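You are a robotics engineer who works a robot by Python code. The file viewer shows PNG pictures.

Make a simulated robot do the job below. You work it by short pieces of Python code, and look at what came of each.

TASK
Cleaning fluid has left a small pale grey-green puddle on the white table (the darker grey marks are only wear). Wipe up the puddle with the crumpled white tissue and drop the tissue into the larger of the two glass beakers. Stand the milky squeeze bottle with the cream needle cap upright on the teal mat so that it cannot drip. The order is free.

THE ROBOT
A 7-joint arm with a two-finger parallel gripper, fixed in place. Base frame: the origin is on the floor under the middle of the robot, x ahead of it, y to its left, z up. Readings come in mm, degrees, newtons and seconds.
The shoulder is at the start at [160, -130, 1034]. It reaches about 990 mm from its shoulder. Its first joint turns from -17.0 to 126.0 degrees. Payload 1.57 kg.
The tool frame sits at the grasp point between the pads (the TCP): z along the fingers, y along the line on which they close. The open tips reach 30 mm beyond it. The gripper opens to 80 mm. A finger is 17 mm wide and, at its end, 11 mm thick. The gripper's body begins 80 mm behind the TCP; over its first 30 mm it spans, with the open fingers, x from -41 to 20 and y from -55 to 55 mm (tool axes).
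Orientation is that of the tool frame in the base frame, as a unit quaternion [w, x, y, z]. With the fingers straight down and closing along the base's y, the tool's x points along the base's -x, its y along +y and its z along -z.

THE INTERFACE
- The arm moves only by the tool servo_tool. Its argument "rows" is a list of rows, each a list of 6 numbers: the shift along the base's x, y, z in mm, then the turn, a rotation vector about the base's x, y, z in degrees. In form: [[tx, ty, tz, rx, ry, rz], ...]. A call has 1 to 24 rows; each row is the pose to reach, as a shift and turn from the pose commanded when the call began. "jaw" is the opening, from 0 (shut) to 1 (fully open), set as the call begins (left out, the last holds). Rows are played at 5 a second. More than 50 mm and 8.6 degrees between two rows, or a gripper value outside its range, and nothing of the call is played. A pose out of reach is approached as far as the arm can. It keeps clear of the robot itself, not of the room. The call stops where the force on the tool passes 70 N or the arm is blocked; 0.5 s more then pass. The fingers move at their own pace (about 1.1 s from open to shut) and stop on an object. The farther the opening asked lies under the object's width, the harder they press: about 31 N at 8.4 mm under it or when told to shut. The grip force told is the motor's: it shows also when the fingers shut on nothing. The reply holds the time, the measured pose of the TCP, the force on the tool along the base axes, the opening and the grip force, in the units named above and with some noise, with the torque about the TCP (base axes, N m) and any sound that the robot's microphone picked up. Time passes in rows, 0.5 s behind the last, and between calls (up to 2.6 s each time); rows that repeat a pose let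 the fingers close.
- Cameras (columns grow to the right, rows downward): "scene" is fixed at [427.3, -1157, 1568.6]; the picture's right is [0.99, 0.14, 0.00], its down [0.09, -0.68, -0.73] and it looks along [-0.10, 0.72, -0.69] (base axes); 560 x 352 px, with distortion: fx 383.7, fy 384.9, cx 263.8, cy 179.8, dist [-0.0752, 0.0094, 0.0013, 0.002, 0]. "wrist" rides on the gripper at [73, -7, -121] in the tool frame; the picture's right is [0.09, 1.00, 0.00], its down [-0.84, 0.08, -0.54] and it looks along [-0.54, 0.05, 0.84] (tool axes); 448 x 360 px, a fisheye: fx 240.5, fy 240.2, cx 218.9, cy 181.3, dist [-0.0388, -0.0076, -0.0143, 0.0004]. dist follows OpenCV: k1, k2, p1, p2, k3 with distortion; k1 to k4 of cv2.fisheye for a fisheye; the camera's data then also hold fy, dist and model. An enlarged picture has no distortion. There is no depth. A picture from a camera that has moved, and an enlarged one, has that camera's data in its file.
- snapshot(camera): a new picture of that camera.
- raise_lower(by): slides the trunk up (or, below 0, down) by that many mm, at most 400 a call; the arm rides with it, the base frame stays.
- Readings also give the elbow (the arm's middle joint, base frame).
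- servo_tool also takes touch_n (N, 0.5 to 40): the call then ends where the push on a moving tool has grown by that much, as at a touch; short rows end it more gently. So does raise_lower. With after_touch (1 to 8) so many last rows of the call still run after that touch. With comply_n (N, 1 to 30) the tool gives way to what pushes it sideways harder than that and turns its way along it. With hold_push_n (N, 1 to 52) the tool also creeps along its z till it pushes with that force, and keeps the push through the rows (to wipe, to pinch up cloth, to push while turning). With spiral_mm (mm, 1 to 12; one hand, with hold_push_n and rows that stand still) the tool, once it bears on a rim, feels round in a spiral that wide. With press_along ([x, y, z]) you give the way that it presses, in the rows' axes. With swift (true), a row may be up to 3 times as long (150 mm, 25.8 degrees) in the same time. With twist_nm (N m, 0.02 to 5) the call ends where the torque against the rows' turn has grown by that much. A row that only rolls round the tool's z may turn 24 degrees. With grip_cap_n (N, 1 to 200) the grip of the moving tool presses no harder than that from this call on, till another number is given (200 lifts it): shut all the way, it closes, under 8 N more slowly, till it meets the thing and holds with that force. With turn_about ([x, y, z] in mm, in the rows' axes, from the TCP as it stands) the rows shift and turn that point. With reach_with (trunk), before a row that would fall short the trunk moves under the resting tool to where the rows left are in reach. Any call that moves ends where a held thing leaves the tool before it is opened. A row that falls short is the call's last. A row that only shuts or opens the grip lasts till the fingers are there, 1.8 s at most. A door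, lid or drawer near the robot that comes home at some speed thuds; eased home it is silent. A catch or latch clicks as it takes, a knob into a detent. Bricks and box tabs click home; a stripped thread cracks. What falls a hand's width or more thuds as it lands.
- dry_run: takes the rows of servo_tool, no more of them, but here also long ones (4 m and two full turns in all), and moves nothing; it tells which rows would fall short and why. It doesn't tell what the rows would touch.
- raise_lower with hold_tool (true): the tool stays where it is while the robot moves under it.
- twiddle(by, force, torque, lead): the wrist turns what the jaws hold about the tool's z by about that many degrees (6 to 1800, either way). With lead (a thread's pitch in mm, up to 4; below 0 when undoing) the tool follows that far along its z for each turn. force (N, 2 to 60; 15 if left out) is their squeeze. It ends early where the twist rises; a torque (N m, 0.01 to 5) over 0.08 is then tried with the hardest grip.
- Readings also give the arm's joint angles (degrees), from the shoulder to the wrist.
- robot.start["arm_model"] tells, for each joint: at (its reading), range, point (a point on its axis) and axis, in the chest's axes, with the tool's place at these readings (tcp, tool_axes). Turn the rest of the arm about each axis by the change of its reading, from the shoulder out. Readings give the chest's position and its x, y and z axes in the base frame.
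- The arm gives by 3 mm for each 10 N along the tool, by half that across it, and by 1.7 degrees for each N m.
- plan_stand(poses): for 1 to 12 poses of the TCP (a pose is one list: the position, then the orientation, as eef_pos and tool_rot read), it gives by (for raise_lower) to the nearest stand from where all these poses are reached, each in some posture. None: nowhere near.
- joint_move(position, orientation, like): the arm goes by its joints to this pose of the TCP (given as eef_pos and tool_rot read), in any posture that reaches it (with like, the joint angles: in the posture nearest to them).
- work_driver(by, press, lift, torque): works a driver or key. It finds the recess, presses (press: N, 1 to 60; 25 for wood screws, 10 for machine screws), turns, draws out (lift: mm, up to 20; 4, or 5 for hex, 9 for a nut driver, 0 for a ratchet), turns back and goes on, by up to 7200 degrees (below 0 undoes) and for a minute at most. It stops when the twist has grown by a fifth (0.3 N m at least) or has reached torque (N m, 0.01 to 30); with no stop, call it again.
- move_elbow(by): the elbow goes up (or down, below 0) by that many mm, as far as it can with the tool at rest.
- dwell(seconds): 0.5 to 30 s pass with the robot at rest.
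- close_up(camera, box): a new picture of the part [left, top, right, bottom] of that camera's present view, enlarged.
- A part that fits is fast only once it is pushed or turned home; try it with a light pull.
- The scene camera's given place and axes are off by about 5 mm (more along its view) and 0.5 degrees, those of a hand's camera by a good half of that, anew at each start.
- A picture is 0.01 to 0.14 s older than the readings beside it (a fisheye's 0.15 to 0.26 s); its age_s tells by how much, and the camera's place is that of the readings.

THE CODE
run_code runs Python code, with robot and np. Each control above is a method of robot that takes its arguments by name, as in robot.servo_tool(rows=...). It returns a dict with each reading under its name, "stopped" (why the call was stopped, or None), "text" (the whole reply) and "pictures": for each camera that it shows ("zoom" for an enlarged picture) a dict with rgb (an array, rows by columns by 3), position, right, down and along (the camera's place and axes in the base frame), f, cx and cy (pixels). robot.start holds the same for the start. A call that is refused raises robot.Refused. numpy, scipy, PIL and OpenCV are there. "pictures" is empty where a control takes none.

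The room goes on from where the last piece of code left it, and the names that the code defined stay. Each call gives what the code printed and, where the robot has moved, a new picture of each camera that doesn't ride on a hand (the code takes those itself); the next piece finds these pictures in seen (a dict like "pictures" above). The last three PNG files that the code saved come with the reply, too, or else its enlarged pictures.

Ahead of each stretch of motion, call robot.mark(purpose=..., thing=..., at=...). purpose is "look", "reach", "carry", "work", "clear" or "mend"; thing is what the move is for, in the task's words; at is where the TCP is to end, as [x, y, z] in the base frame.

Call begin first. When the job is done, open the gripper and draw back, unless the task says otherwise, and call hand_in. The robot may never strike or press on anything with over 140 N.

Request:
begin()

```text
The code runs in /workdir/runs/start0.
clock: 0.0
eef_pos: [709.0, -34.8, 1097.1]
tool_rot: [0.0, 0.0, 1.0, 0.001]
ft_force: [-0.2, -0.2, 0.1]
torque: [-0.01, 0.0, -0.02]
grip_width: 79.9
gripper_force: 0.0
joint angles: [-10.3, 24.5, -0.7, 81.6, 0.3, 73.9, 9.6]
elbow: [359.2, -93.3, 1386.9]
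trunk travel left (down, up): [-609.0, 181.0]
chest position: [160.8, 1.0, 1033.4]
chest axes: [[1.0, 0.0002, -0.0005], [-0.0002, 1.0, -0.0003], [0.0005, 0.0003, 1.0]]
at 0 s; pictures: scene
```

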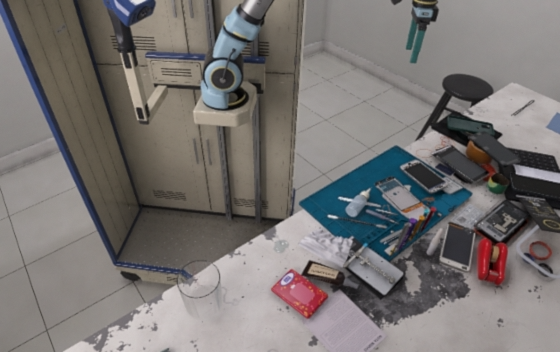

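```python
import cv2
from PIL import Image
print(robot.start.keys())
print(robot.start['arm_model'])
r=robot.snapshot(camera='wrist'); W0=r['pictures']['wrist']
print({k:v for k,v in W0.items() if k!='rgb'})
Image.fromarray(W0['rgb']).resize((1344,1080),Image.LANCZOS).save('w0.png')
r=robot.snapshot(camera='scene'); S0=r['pictures']['scene']
print({k:v for k,v in S0.items() if k!='rgb'})
Image.fromarray(S0['rgb']).resize((1680,1056),Image.LANCZOS).save('s0.png')
r=robot.close_up(camera='scene',box=[250,160,430,300]); Z0=r['pictures']['zoom']
print({k:v for k,v in Z0.items() if k!='rgb'},Z0['rgb'].shape)
Image.fromarray(Z0['rgb']).save('z0.png')
```

```text
dict_keys(['stopped', 'text', 'clock', 'eef_pos', 'tool_rot', 'ft_force', 'torque', 'grip_width', 'gripper_force', 'joint angles', 'elbow', 'trunk travel left (down, up)', 'chest position', 'chest axes', 'pictures', 'arm_model'])
{'at': [-10.26, 24.53, -0.7, 81.58, 0.28, 73.89, 9.55], 'range': [[-15.0, 124.0], [-18.0, 155.0], [-147.0, 147.0], [2.0, 147.0], [-164.0, 164.0], [-115.0, 115.0], [-172.0, 172.0]], 'point': [[-0.5, -130.3, -99.6], [-0.6, -130.3, 0.4], [48.7, -121.4, 110.4], [198.8, -94.7, 350.8], [317.7, -74.5, 356.7], [547.9, -35.8, 289.5], [548.0, -35.8, 219.5]], 'axis': [[0.0005, 0.0003, -1.0], [-0.1782, 0.984, 0.0002], [0.408, 0.0737, 0.91], [-0.1673, 0.9859, -0.0049], [0.9476, 0.1594, -0.2768], [-0.1659, 0.9861, -0.0002], [0.0007, -0.0001, -1.0]], 'slides': [False, False, False, False, False, False, False], 'tcp': [548.1, -35.8, 64.5], 'tool_axes': [[-1.0, 0.0, -0.0007], [0.0, 1.0, -0.0001], [0.0007, -0.0001, -1.0]]}
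{'position': array([ 635.2,  -42.1, 1215.5]), 'right': array([-9.340e-02,  9.956e-01,  4.000e-04]), 'down': array([0.8377, 0.0785, 0.5405]), 'along': array([ 0.5382,  0.0509, -0.8413]), 'f': 240.5, 'cx': 218.9, 'cy': 181.3, 'fy': 240.2, 'dist': array([-0.0388, -0.0076, -0.0143,  0.0004]), 'model': 'fisheye', 'age_s': 0.236}
{'position': array([  427.3, -1157. ,  1568.6]), 'right': array([0.9905, 0.1377, 0.    ]), 'down': array([ 0.0945, -0.6798, -0.7273]), 'along': array([-0.1002,  0.7204, -0.6863]), 'f': 383.7, 'cx': 263.8, 'cy': 179.8, 'fy': 384.9, 'dist': array([-0.0752,  0.0094,  0.0013,  0.002 ,  0.    ]), 'model': 'radial', 'age_s': 0.103}
{'position': array([  427.3, -1157. ,  1568.6]), 'right': array([0.9905, 0.1377, 0.    ]), 'down': array([ 0.0945, -0.6798, -0.7273]), 'along': array([-0.1002,  0.7204, -0.6863]), 'f': 945.1, 'cx': 88.8, 'cy': 49.5, 'age_s': 0.103} (350, 560, 3)
at 0 s; pictures: w0.png, s0.png, z0.png
```

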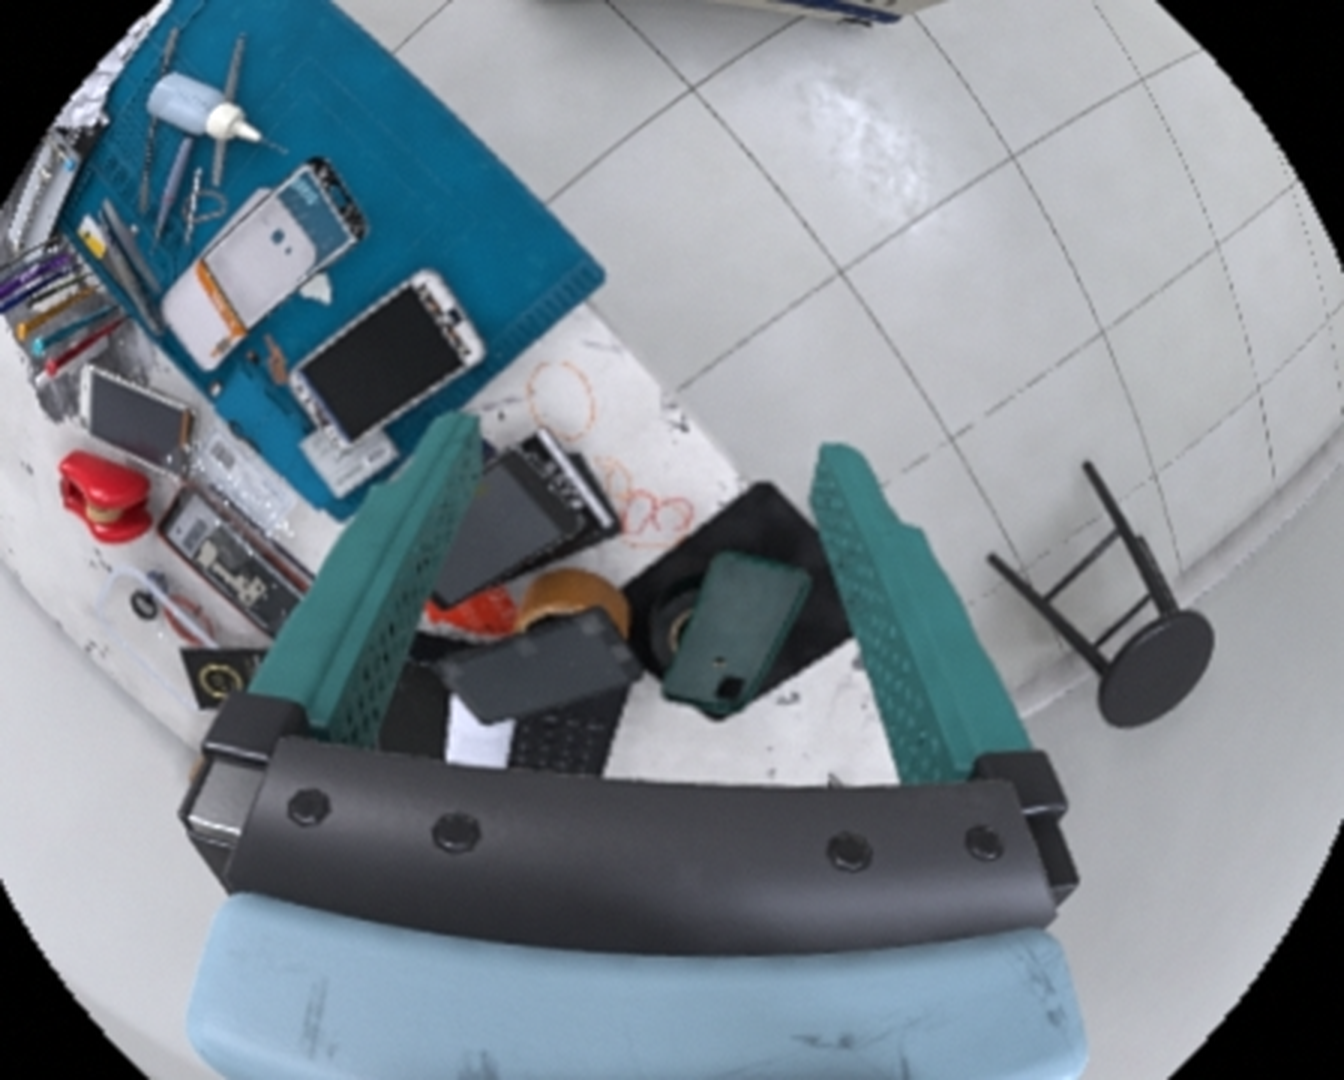

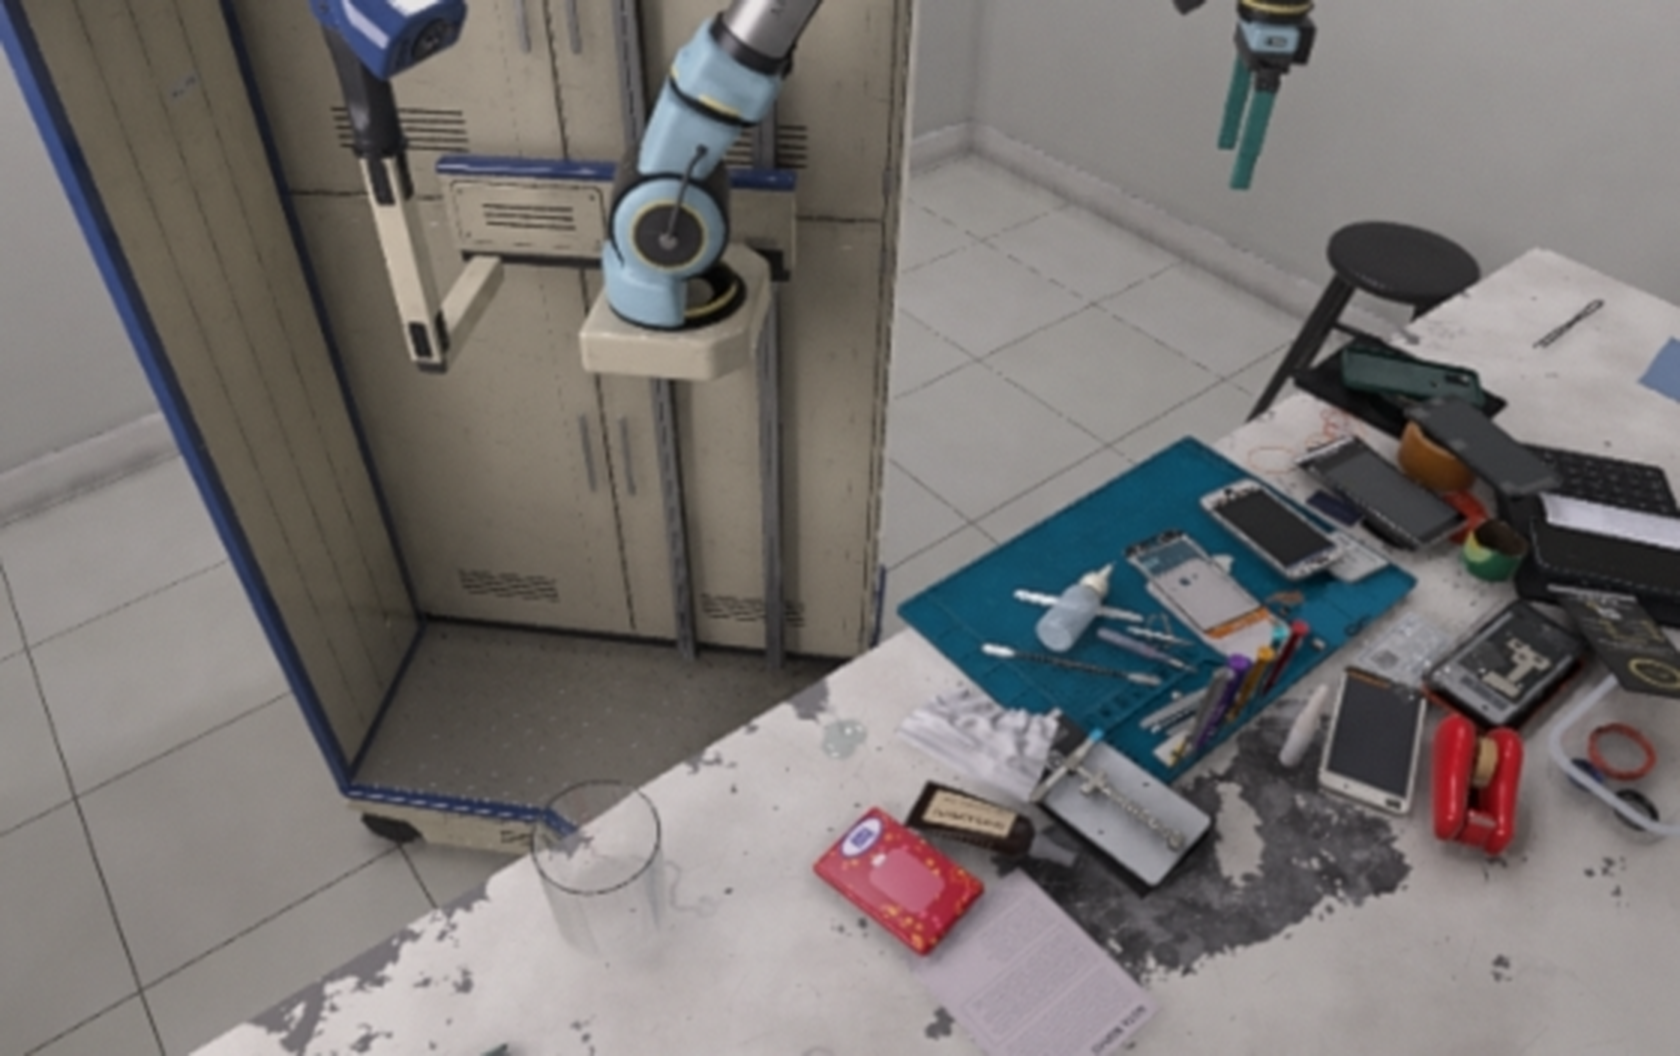

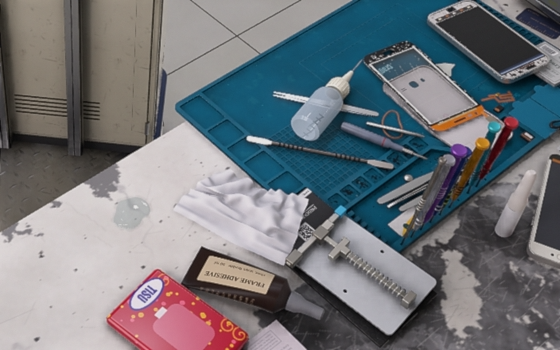

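```python
def zoom(cam,box,name,scale=2):
    r=robot.close_up(camera=cam,box=box); Z=r['pictures']['zoom']
    im=Image.fromarray(Z['rgb']); im=im.resize((im.width*scale,im.height*scale),Image.LANCZOS); im.save(name)
    print(name,Z['rgb'].shape,Z['f'],Z['cx'],Z['cy'])
    return Z
Zb=zoom('scene',[320,172,410,228],'zb.png')
Zt=zoom('scene',[265,215,365,278],'zt.png')
Zk=zoom('scene',[120,245,290,352],'zk.png')
```

```text
zb.png (350, 560, 3) 2351.4 -344.5 50.6
zt.png (350, 560, 3) 2113.0 -4.1 -193.4
zk.png (350, 560, 3) 1210.4 471.6 -205.4
at 0 s; pictures: zb.png, zt.png, zk.png
```

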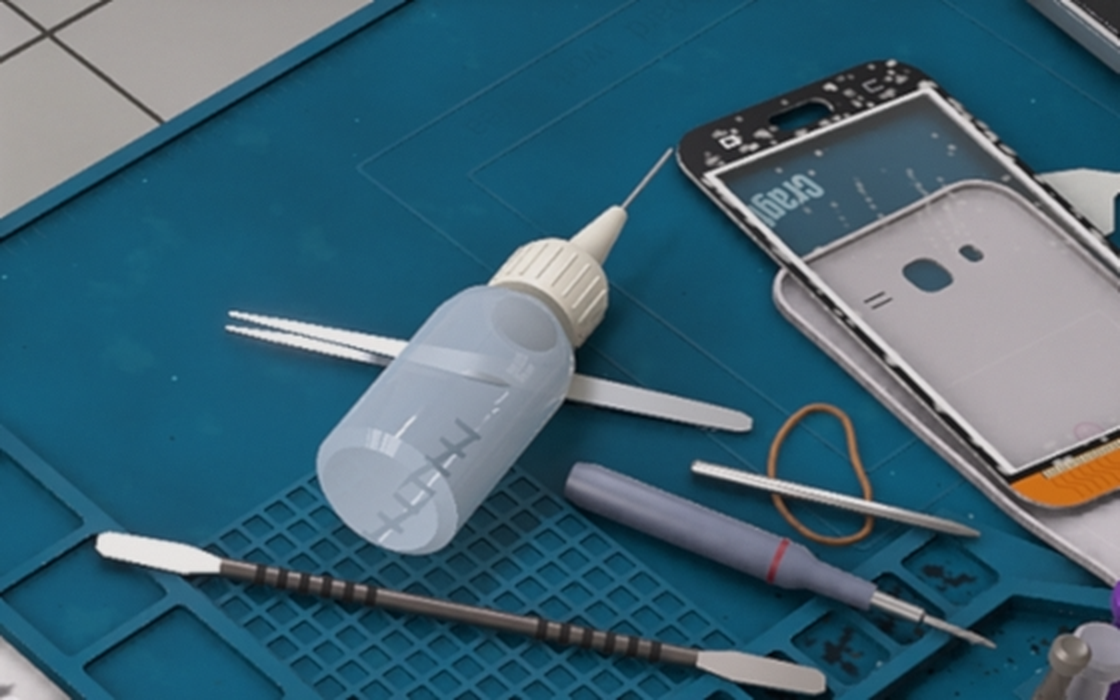

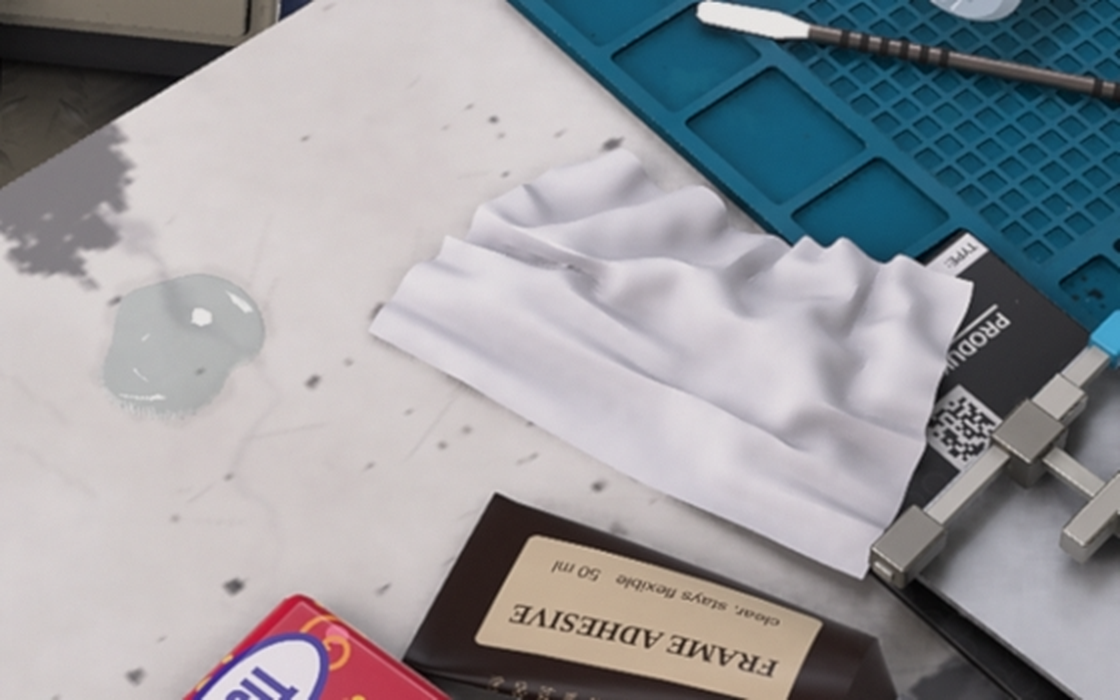

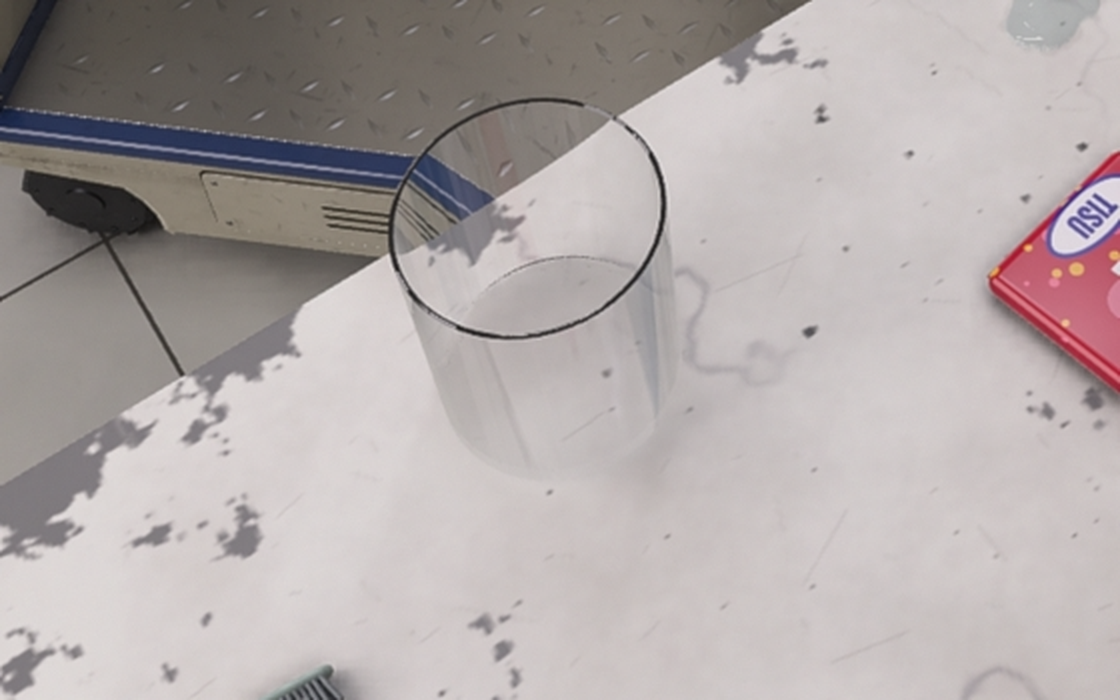

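```python
Za=zoom('scene',[400,200,560,352],'za.png')
Zc=zoom('scene',[400,70,560,220],'zc.png')
Zd=zoom('scene',[230,250,420,352],'zd.png')
```

```text
za.png (350, 560, 3) 834.4 -127.2 -44.0
zc.png (350, 560, 3) 855.8 -144.9 257.4
zd.png (350, 560, 3) 1106.2 99.2 -179.6
at 0 s; pictures: za.png, zc.png, zd.png
```

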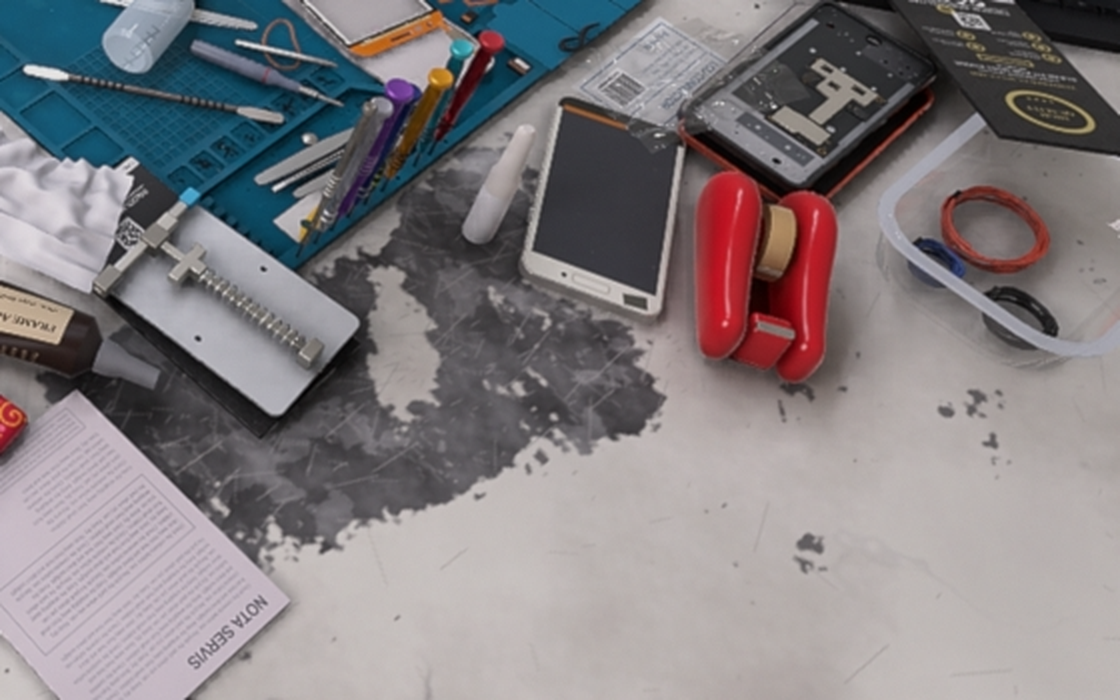

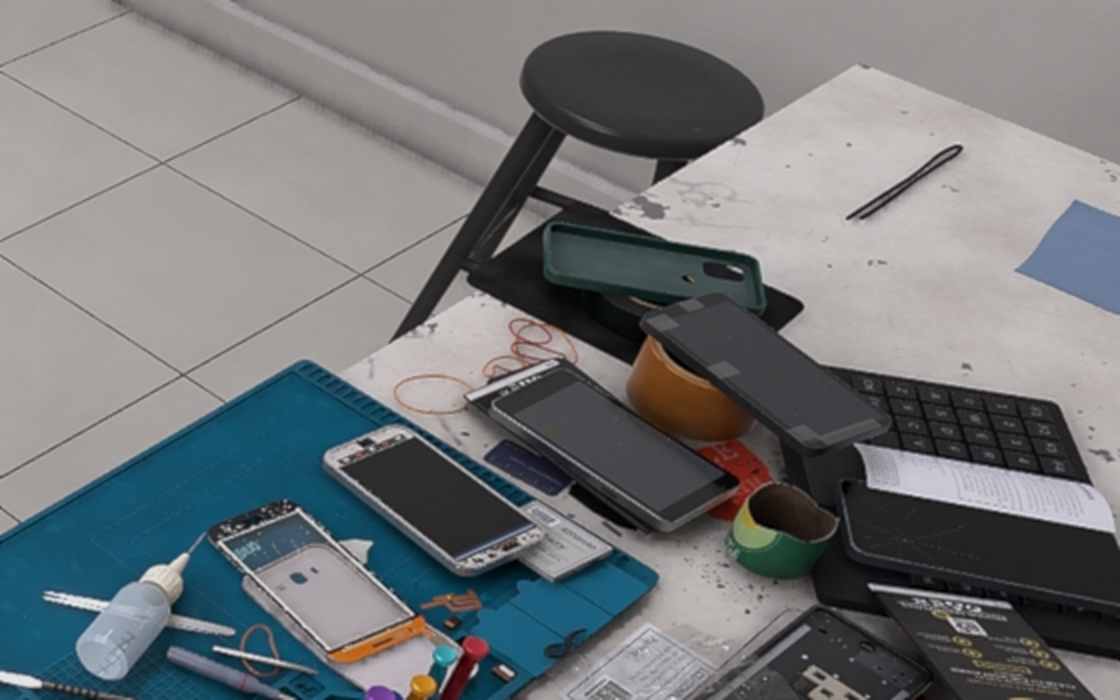

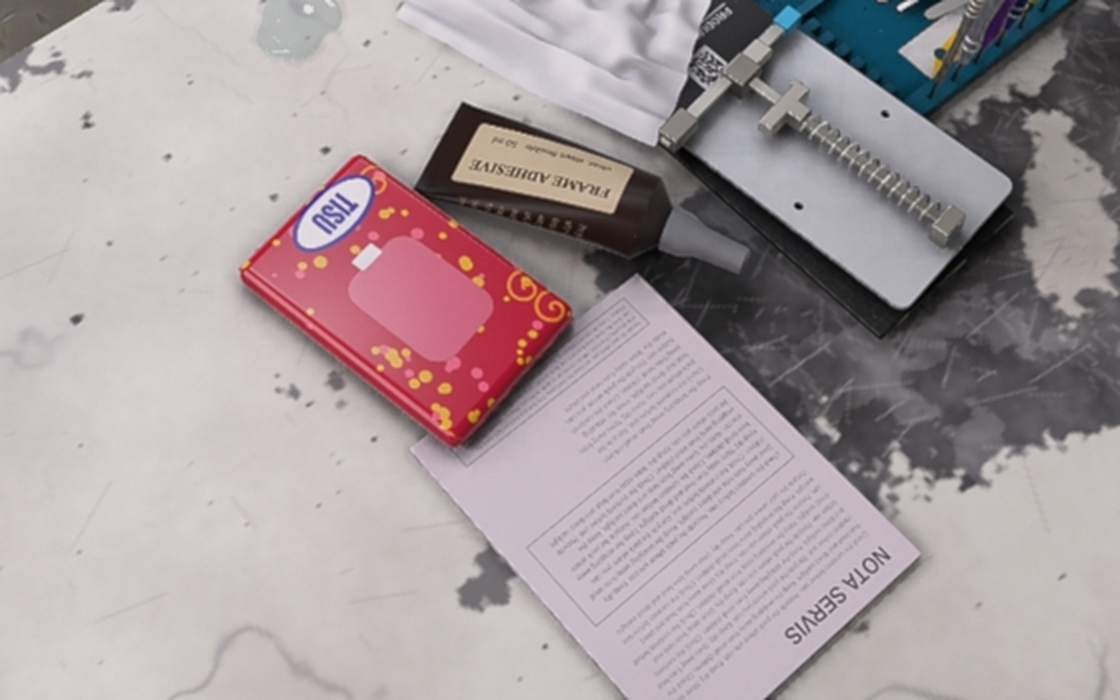

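```python
Wb=zoom('wrist',[30,5,130,85],'wb.png')
print({k:v for k,v in Wb.items() if k!='rgb'})
Wm=zoom('wrist',[80,40,240,180],'wm.png')
print({k:v for k,v in Wm.items() if k!='rgb'})
Ze=zoom('scene',[40,270,200,352],'ze.png')
```

```text
wb.png (448, 448, 3) 259.5 556.2 556.2
{'position': array([ 635.2,  -42.1, 1215.5]), 'right': array([-9.340e-02,  9.956e-01,  4.000e-04]), 'down': array([0.8377, 0.0785, 0.5405]), 'along': array([ 0.5382,  0.0509, -0.8413]), 'f': 259.5, 'cx': 556.2, 'cy': 556.2, 'age_s': 0.236}
wm.png (448, 448, 3) 491.5 397.6 427.7
{'position': array([ 635.2,  -42.1, 1215.5]), 'right': array([-9.340e-02,  9.956e-01,  4.000e-04]), 'down': array([0.8377, 0.0785, 0.5405]), 'along': array([ 0.5382,  0.0509, -0.8413]), 'f': 491.5, 'cx': 397.6, 'cy': 427.7, 'age_s': 0.236}
ze.png (350, 560, 3) 1265.2 771.8 -269.0
at 0 s; pictures: wb.png, wm.png, ze.png
```

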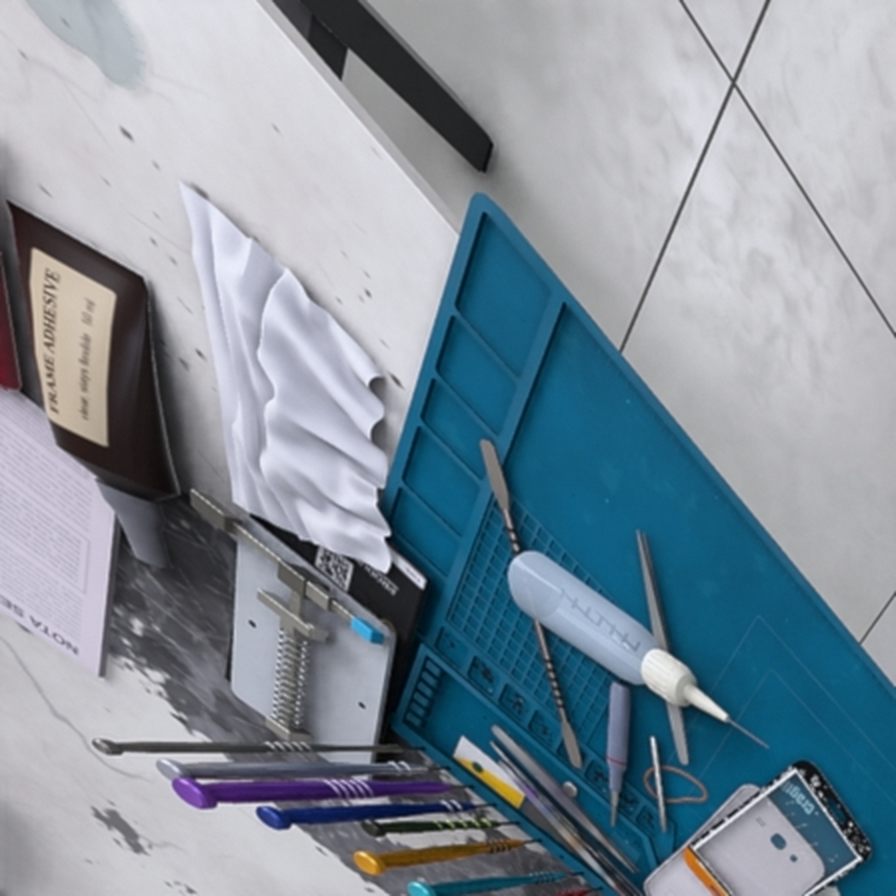

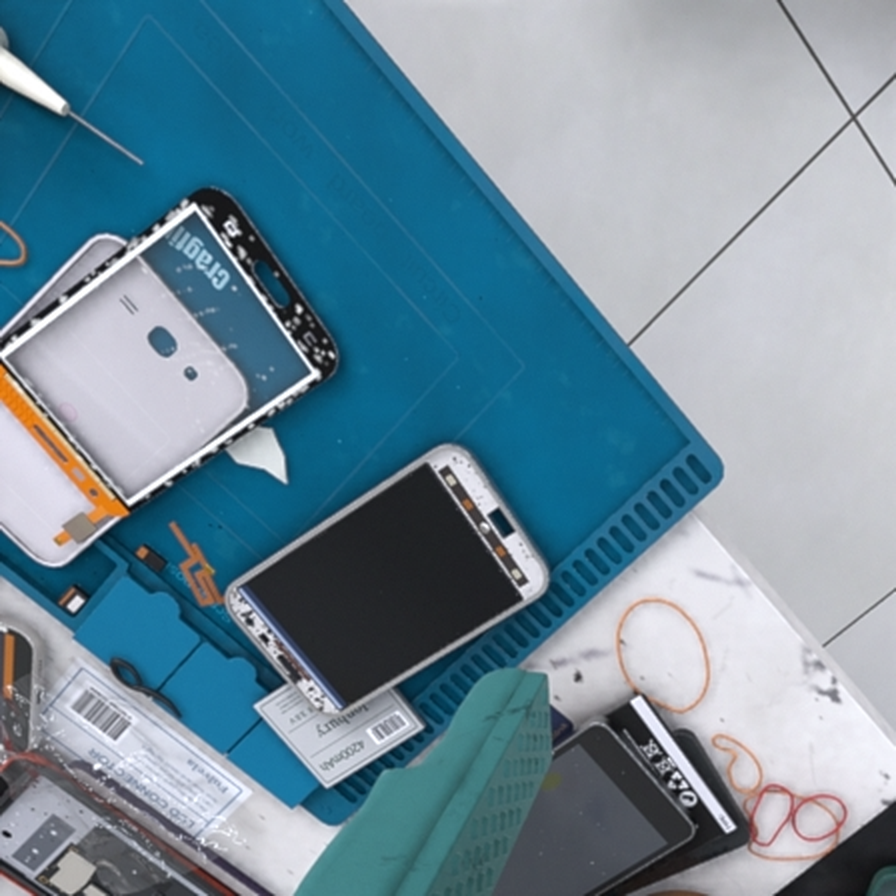

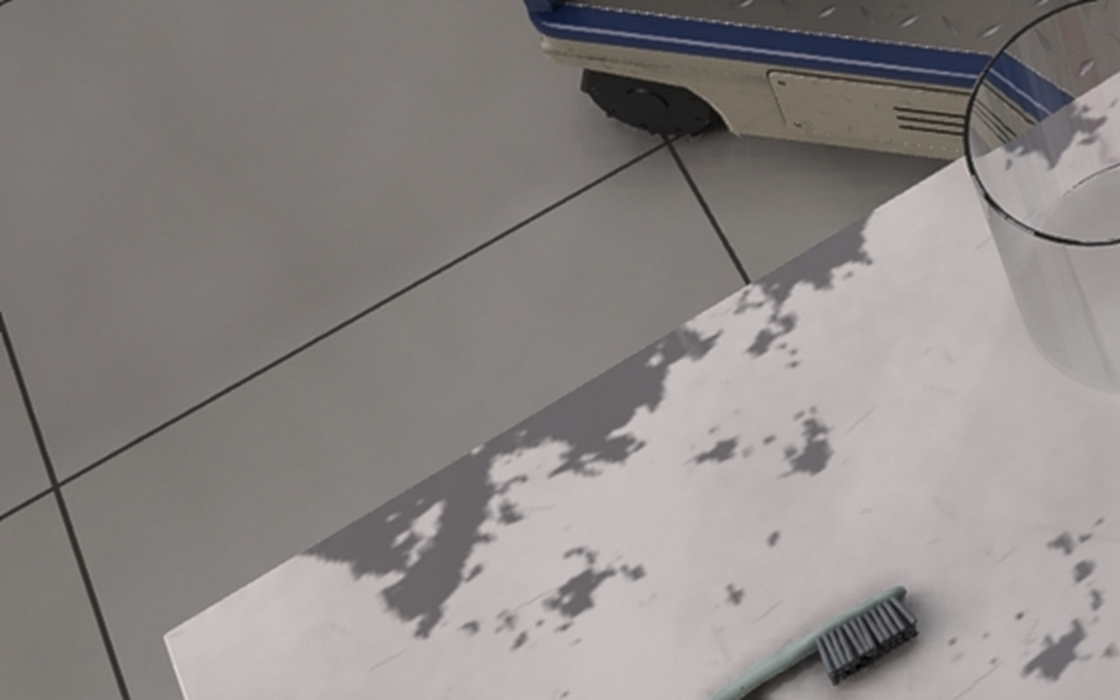

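```python
np.set_printoptions(precision=1,suppress=True)
def ray(P,u,v,s=2):
    # u,v in picture scaled by s
    u=(u+0.5)/s-0.5; v=(v+0.5)/s-0.5
    if 'model' in P:
        K=np.array([[P['f'],0,P['cx']],[0,P['fy'],P['cy']],[0,0,1]])
        pt=np.array([[[u,v]]],float)
        if P['model']=='fisheye': x,y=cv2.fisheye.undistortPoints(pt,K,np.array(P['dist']))[0,0]
        else: x,y=cv2.undistortPoints(pt,K,np.array(P['dist']))[0,0]
    else:
        x=(u-P['cx'])/P['f']; y=(v-P['cy'])/P['f']
    d=x*np.array(P['right'])+y*np.array(P['down'])+np.array(P['along'])
    return np.array(P['position'],float),d/np.linalg.norm(d)
def tri(*rays):
    A=np.zeros((3,3));b=np.zeros(3)
    for o,d in rays:
        M=np.eye(3)-np.outer(d,d);A+=M;b+=M@o
    p=np.linalg.solve(A,b)
    return p,[round(float(np.linalg.norm(np.cross(p-o,d))),1) for o,d in rays]
def onz(P,u,v,z,s=2):
    o,d=ray(P,u,v,s); return o+d*(z-o[2])/d[2]
def proj(P,p,s=2):
    q=np.array(p,float)-P['position']; x,y,z=q@P['right'],q@P['down'],q@P['along']
    if 'model' in P:
        K=np.array([[P['f'],0,P['cx']],[0,P['fy'],P['cy']],[0,0,1]])
        if P['model']=='fisheye': u,v=cv2.fisheye.projectPoints(np.array([[[x,y,z]]]),np.zeros(3),np.zeros(3),K,np.array(P['dist']))[0][0,0]
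        else: u,v=cv2.projectPoints(np.array([[[x,y,z]]]),np.zeros(3),np.zeros(3),K,np.array(P['dist']))[0][0,0]
    else: u,v=P['cx']+P['f']*x/z,P['cy']+P['f']*y/z
    return np.array([(u+.5)*s-.5,(v+.5)*s-.5])
print('needle tip',tri(ray(Zb,671,150),ray(Wb,768,747),ray(Wm,142,162)))
print('cone tip',tri(ray(Zb,620,211),ray(Wb,727,719),ray(Wm,68,111)))
print('line corner inner',tri(ray(Zb,469,175),ray(Wb,771,670),ray(Wm,150,16)))
print('line corner outer',tri(ray(Zb,358,167),ray(Wb,760,615)))
print('tweezer tip',tri(ray(Zb,228,321),ray(Wb,641,531)))
print('tweezer end',tri(ray(Zb,752,423),ray(Wb,684,765)))
print('spudger end',tri(ray(Zb,97,543),ray(Wb,485,440)))
print('spudger end2',tri(ray(Zb,826,683),ray(Wb,577,768)))
print('tissue corner',tri(ray(Zt,370,331),ray(Wb,179,181)))
print('tissue corner2',tri(ray(Zt,973,284),ray(Wb,388,573)))
print('table spot',tri(ray(Zt,313,381),ray(Wb,127,133)))
print('table spot2',tri(ray(Zt,612,145),ray(Wb,394,380)))
print('table spot3',tri(ray(Zt,494,119),ray(Wb,362,298)))
print('phone cam',tri(ray(Zb,926,275),ray(Wm,162,341)))
print('mat corner',tri(ray(Zc,303,360),ray(Wm,724,470)))
```

```text
needle tip (array([ 640.2, -286.7,  767.2]), [3.2, 1.5, 1.7])
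cone tip (array([ 626.7, -310.1,  767.2]), [3.0, 1.6, 1.5])
line corner inner (array([ 595.1, -282.7,  748.9]), [2.7, 1.1, 1.6])
line corner outer (array([ 568.2, -283.3,  748.6]), [2.3, 2.3])
tweezer tip (array([ 535.8, -344.5,  751.4]), [1.9, 1.9])
tweezer end (array([ 658.1, -361. ,  750.6]), [2.2, 2.2])
spudger end (array([ 506. , -420.2,  751.2]), [1.7, 1.7])
spudger end2 (array([ 667.6, -440.4,  751.5]), [2.3, 2.3])
tissue corner (array([ 430.2, -529.4,  746.2]), [1.6, 1.6])
tissue corner2 (array([ 571.3, -505.3,  758.4]), [2.2, 2.2])
table spot (array([ 417.9, -544.9,  744.7]), [1.5, 1.5])
table spot2 (array([ 486. , -463.4,  745.8]), [1.6, 1.6])
table spot3 (array([ 457.6, -460.9,  747.5]), [0.1, 0.1])
phone cam (array([ 704. , -304.5,  749.7]), [2.7, 2.7])
mat corner (array([732.7, -65.5, 752.3]), [2.4, 2.4])
at 0 s; pictures: none, as the robot has not moved
```

```python
W1=zoom('wrist',[0,100,100,270],'w1.png')
W2=zoom('wrist',[0,30,80,130],'w2.png')
W3=zoom('wrist',[120,180,330,280],'w3.png')
```

```text
w1.png (448, 448, 3) 353.2 611.7 211.2
w2.png (448, 448, 3) 236.6 507.3 507.3
w3.png (448, 448, 3) 440.1 208.3 118.7
at 0 s; pictures: w1.png, w2.png, w3.png
```

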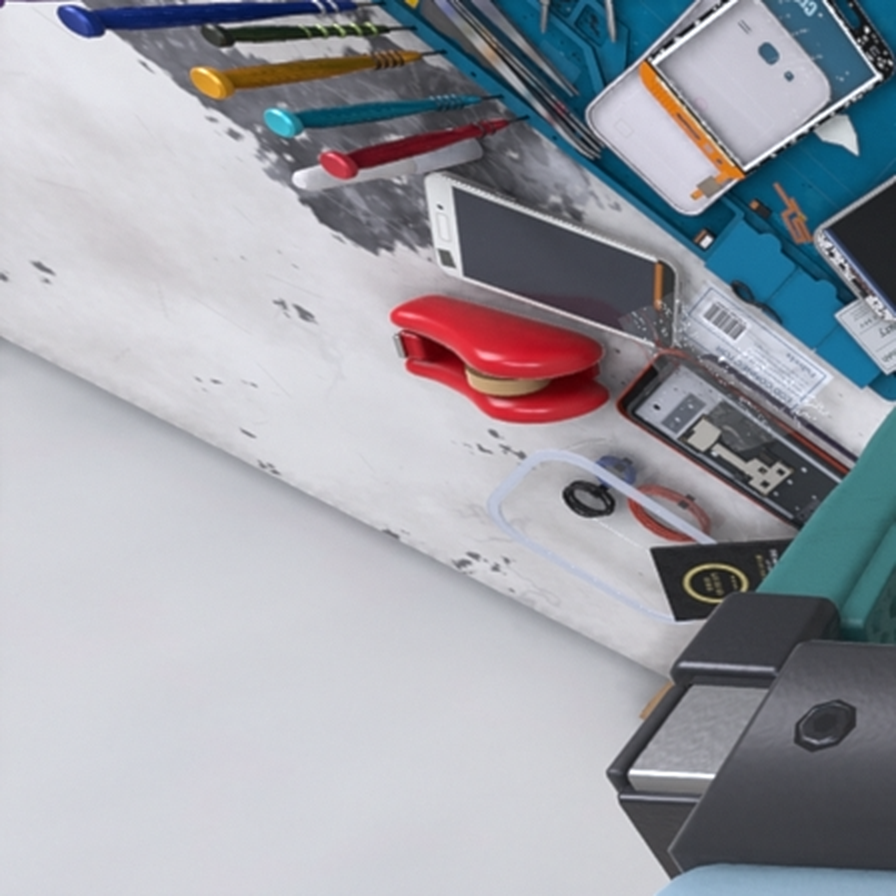

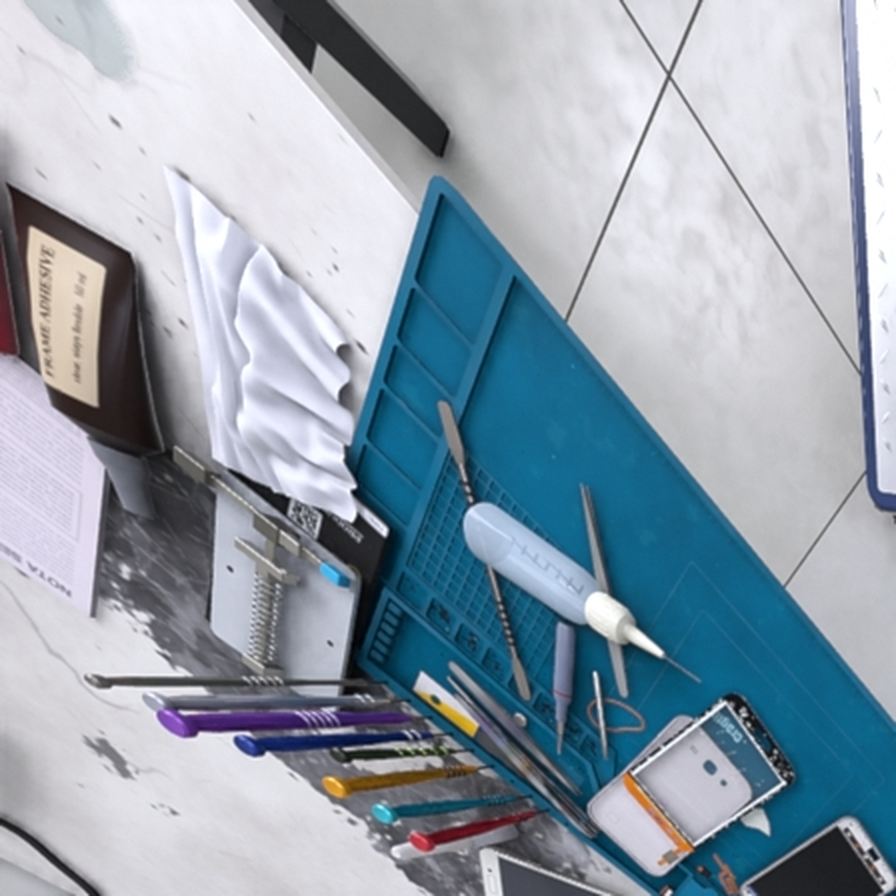

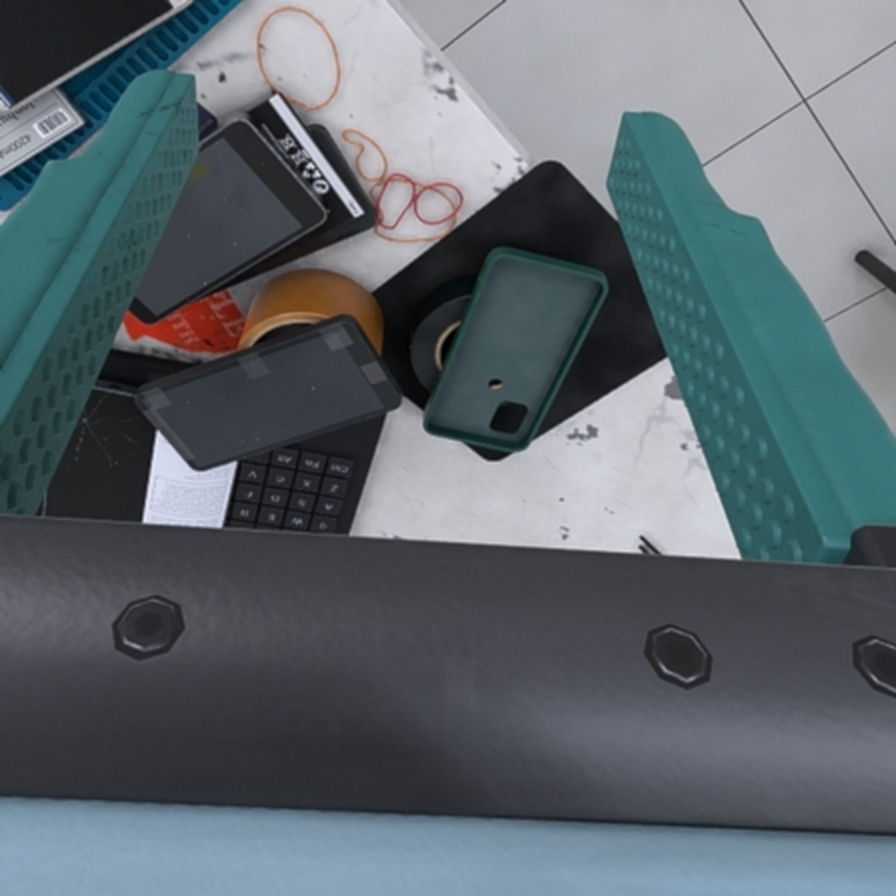

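```python
def ortho(Ps,x0,x1,y0,y1,z,res=0.5,grid=50,name='o.png',marks=()):
    xs=np.arange(x0,x1,res); ys=np.arange(y1,y0,-res)
    X,Y=np.meshgrid(xs,ys); Pw=np.stack([X,Y,np.full_like(X,z)],-1)
    out=np.zeros(X.shape+(3,),np.uint8)
    for P in Ps:
        q=Pw-P['position']; x,y,zz=q@P['right'],q@P['down'],q@P['along']
        u=(P['cx']+P['f']*x/zz).astype(np.float32); v=(P['cy']+P['f']*y/zz).astype(np.float32)
        h,w=P['rgb'].shape[:2]
        m=(zz>0)&(u>=0)&(u<=w-1)&(v>=0)&(v<=h-1)
        im=cv2.remap(P['rgb'],u,v,cv2.INTER_CUBIC)
        out[m]=im[m]
    raw=out.copy()
    ov=out.copy()
    for gx in range(int(np.ceil(x0/grid))*grid,x1,grid):
        c=int((gx-x0)/res); cv2.line(ov,(c,0),(c,len(ys)),(255,255,0),1)
    for gy in range(int(np.ceil(y0/grid))*grid,y1,grid):
        r_=int((y1-gy)/res); cv2.line(ov,(0,r_),(len(xs),r_),(255,255,0),1)
    out=cv2.addWeighted(ov,0.4,out,0.6,0)
    for gx in range(int(np.ceil(x0/grid))*grid,x1,grid):
        c=int((gx-x0)/res); cv2.putText(out,str(gx),(c+2,14),0,0.45,(255,0,0),1)
    for gy in range(int(np.ceil(y0/grid))*grid,y1,grid):
        r_=int((y1-gy)/res); cv2.putText(out,str(gy),(2,r_-2),0,0.45,(255,0,0),1)
    for mk in marks:
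        cv2.circle(out,(int((mk[0]-x0)/res),int((y1-mk[1])/res)),int((mk[2] if len(mk)>2 else 1.5)/res),(255,0,0),1)
    Image.fromarray(out).save(name); return raw
ortho([Zc,Za,Z0,Zd,Ze,Zk,Zt,Zb],100,850,-850,-100,749,res=0.6,name='o.png');
print('bottle base',tri(ray(Zb,380,498),ray(Wb,533,585)))
print('bottle base z767',onz(Zb,380,498,767))
print('purple top',tri(ray(Za,398,90),ray(Wb,194,791)))
print('red top',tri(ray(Za,489,41),ray(W1,339,163)))
print('grey top',tri(ray(Za,371,104),ray(Wb,105,746)))
# beaker rim
rim=[(391,235),(430,150),(490,108),(545,98),(615,117),(655,162),(664,205),(640,275),(580,321),(510,337),(455,326),(410,290)]
base=[(480,295),(520,268),(575,256),(630,267),(676,385),(640,445),(555,479),(490,463),(455,425)]
def fitc(pts):
    pts=np.array(pts)[:,:2]; A=np.c_[2*pts,np.ones(len(pts))]; s=np.linalg.lstsq(A,(pts**2).sum(1),rcond=None)[0]
    r=np.sqrt(s[2]+s[0]**2+s[1]**2); return s[:2],r,np.linalg.norm(pts-s[:2],axis=1)-r
print(fitc([onz(Zk,u,v,748) for u,v in base]))
for z in (840,850,860,870,880): print(z,fitc([onz(Zk,u,v,z) for u,v in rim])[:2])
```

```text
bottle base (array([ 568.7, -411.1,  765.9]), [1.2, 1.2])
bottle base z767 [ 569.7 -412.4  767. ]
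purple top (array([ 688.9, -532.4,  888.5]), [2.6, 2.6])
red top (array([ 756.5, -461.8,  860.2]), [2.7, 2.7])
grey top (array([ 671. , -550.3,  895.3]), [2.5, 2.5])
(array([ 225.6, -726.7]), np.float64(44.432500667052594), array([-0.1,  0.1,  0. ,  0.5, -1.1,  0.5,  0.6,  0.2, -0.7]))
840 (array([ 222.5, -721.9]), np.float64(46.743620987965556))
850 (array([ 225.3, -727.8]), np.float64(46.10206703535429))
860 (array([ 228.1, -733.8]), np.float64(45.46051308272576))
870 (array([ 230.9, -739.8]), np.float64(44.8189591301117))
880 (array([ 233.7, -745.7]), np.float64(44.17740517748111))
at 0 s; pictures: o.png
```

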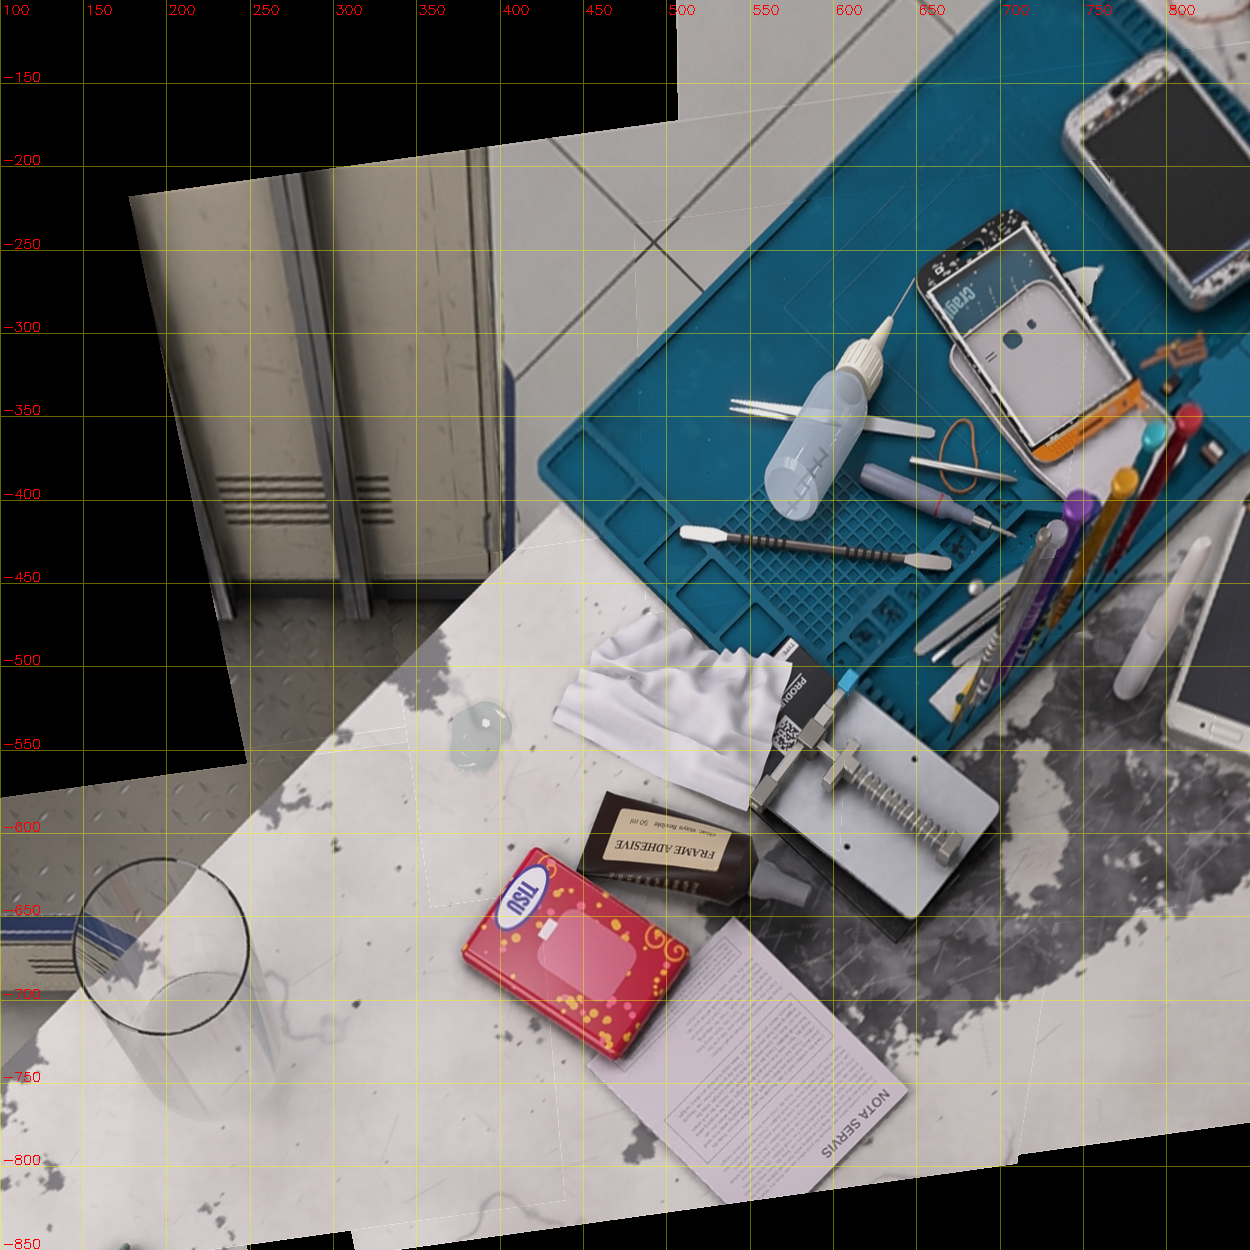

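```python
from scipy.spatial.transform import Rotation as Rot, Slerp
from scipy.interpolate import CubicSpline, PchipInterpolator
def q2R(q): return Rot.from_quat([q[1],q[2],q[3],q[0]])
def R2q(R): q=R.as_quat(); return [float(q[3]),float(q[0]),float(q[1]),float(q[2])]
cur={'p':np.array(robot.start['eef_pos'],float),'R':q2R(robot.start['tool_rot'])}
Rdown=Rot.from_matrix(np.array([[-1,0,0],[0,1,0],[0,0,-1.]]))
def ori(yaw,tilt=0): # yaw about base z, then tilt about tool y (positive: fingers swing toward tool +x)
    return Rot.from_euler('z',yaw,degrees=True)*Rdown*Rot.from_euler('y',tilt,degrees=True)
def torows(poses):
    return [[*map(float,np.array(p)-cur['p']),*map(float,(R*cur['R'].inv()).as_rotvec(degrees=True))] for p,R in poses]
def ease(n,k=0.25):
    t=np.linspace(0,1,2001); v=np.minimum(1,np.minimum(t,1-t)/k+0.12); s=np.cumsum(v); s=(s-s[0])/(s[-1]-s[0])
    return np.interp(np.arange(1,n+1)/n,t,s)
def bez(pts,s):
    pts=[np.array(p,float) for p in pts]
    while len(pts)>1: pts=[(1-s)*a+s*b for a,b in zip(pts[:-1],pts[1:])]
    return pts[0]
def path(ctrl,R1,n,r0=0,r1=1,p0=None,R0=None):
    p0=cur['p'] if p0 is None else p0; R0=cur['R'] if R0 is None else R0
    sl=Slerp([0,1],Rot.concatenate([R0,R1]))
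    return [(bez([p0]+list(ctrl),s),sl(float(np.clip((s-r0)/(r1-r0),0,1)))) for s in ease(n)]
def steps(poses):
    ps=[(cur['p'],cur['R'])]+poses
    return max(np.linalg.norm(b[0]-a[0]) for a,b in zip(ps,ps[1:])),max(np.degrees((b[1]*a[1].inv()).magnitude()) for a,b in zip(ps,ps[1:]))
def go(poses,sync=False,**kw):
    global last
    r=robot.servo_tool(rows=torows(poses),**kw); last=r
    if r['stopped'] or sync:
        cur['p']=np.array(r['eef_pos'],float); cur['R']=q2R(r['tool_rot'])
    else:
        cur['p']=np.array(poses[-1][0],float); cur['R']=poses[-1][1]
    print(r['text']); print('cmd',cur['p'],'rot err',(q2R(r['tool_rot'])*poses[-1][1].inv()).as_rotvec(degrees=True))
    return r
B0=np.array([569,-411.5,766.]); ang=60.2; a=np.array([np.cos(np.radians(ang)),np.sin(np.radians(ang)),0])
Rg=ori(ang,45); print(np.round(Rg.as_matrix(),2).tolist())
G=B0+a*41.4; G[2]=779
pre=G+a*45+[0,0,80]
P1=path([pre+a*40+[0,0,90],pre],Rg,15); print(steps(P1))
print(robot.dry_run(rows=torows(P1))['text'])
Rp=ori(ang,-45)
print(robot.dry_run(rows=torows([(pre,Rg),(G,Rg),(G+[0,0,70],Rg),(np.array([595,-340,850.]),ori(ang,0)),(np.array([596,-315,830.]),Rp),(np.array([596,-315,790.]),Rp)]))['text'])
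print(onz(Wm,697,513,746),onz(Wb,457,232,746))
```

```text
[[-0.35, -0.87, -0.35], [-0.61, 0.5, -0.61], [0.71, 0.0, -0.71]]
(np.float64(44.874137542100115), np.float64(6.110356208338021))
every row is in reach
every row is in reach
[751.6 -77.  746. ] [ 430.9 -399.9  746. ]
at 0 s; pictures: scene
```

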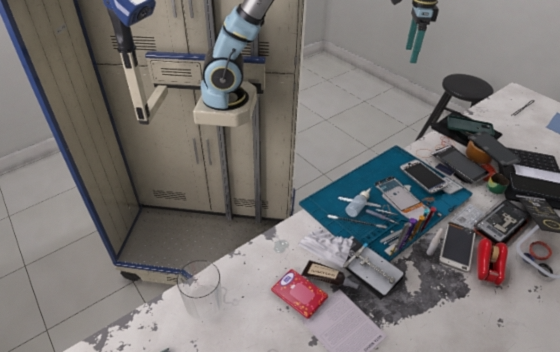

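```python
robot.mark(purpose='reach',thing='milky squeeze bottle',at=[float(x) for x in G])
r=go(P1,jaw=0.58)
r=robot.snapshot(camera='wrist'); WA=r['pictures']['wrist']
Image.fromarray(WA['rgb']).resize((1344,1080),Image.LANCZOS).save('wa.png')
c=proj(WA,B0+a*50,1); print(c)
WAb=zoom('wrist',[int(c[0]-80),int(c[1]-80),int(c[0]+80),int(c[1]+80)],'wab.png')
WAf=zoom('wrist',[100,0,340,120],'waf.png')
```

```text
clock: 4.1
eef_pos: [612.3, -337.4, 858.6]
tool_rot: [-0.331, -0.462, 0.801, -0.189]
ft_force: [0.2, -0.3, 0.2]
torque: [0.01, -0.02, -0.04]
grip_width: 45.9
gripper_force: 0.1
joint angles: [5.2, 43.9, -3.1, 103.1, -44.8, 62.1, -35.8]
elbow: [465.5, -157.1, 1295.6]
joints allow a turn about the tool's z of: [220.0, -150.0]
trunk travel left (down, up): [-609.0, 181.0]
chest position: [160.8, 0.8, 1033.6]
chest axes: [[1.0, 0.0, -0.0006], [0.0, 1.0, -0.0001], [0.0006, 0.0001, 1.0]]
cmd [ 611.9 -336.5  859. ] rot err [ 0.3  0.1 -0.3]
[214.1 162. ]
wab.png (448, 448, 3) 599.6 239.0 282.2
waf.png (448, 448, 3) 287.5 220.9 431.5
at 4 s; pictures: scene, wa.png, wab.png, waf.png
```

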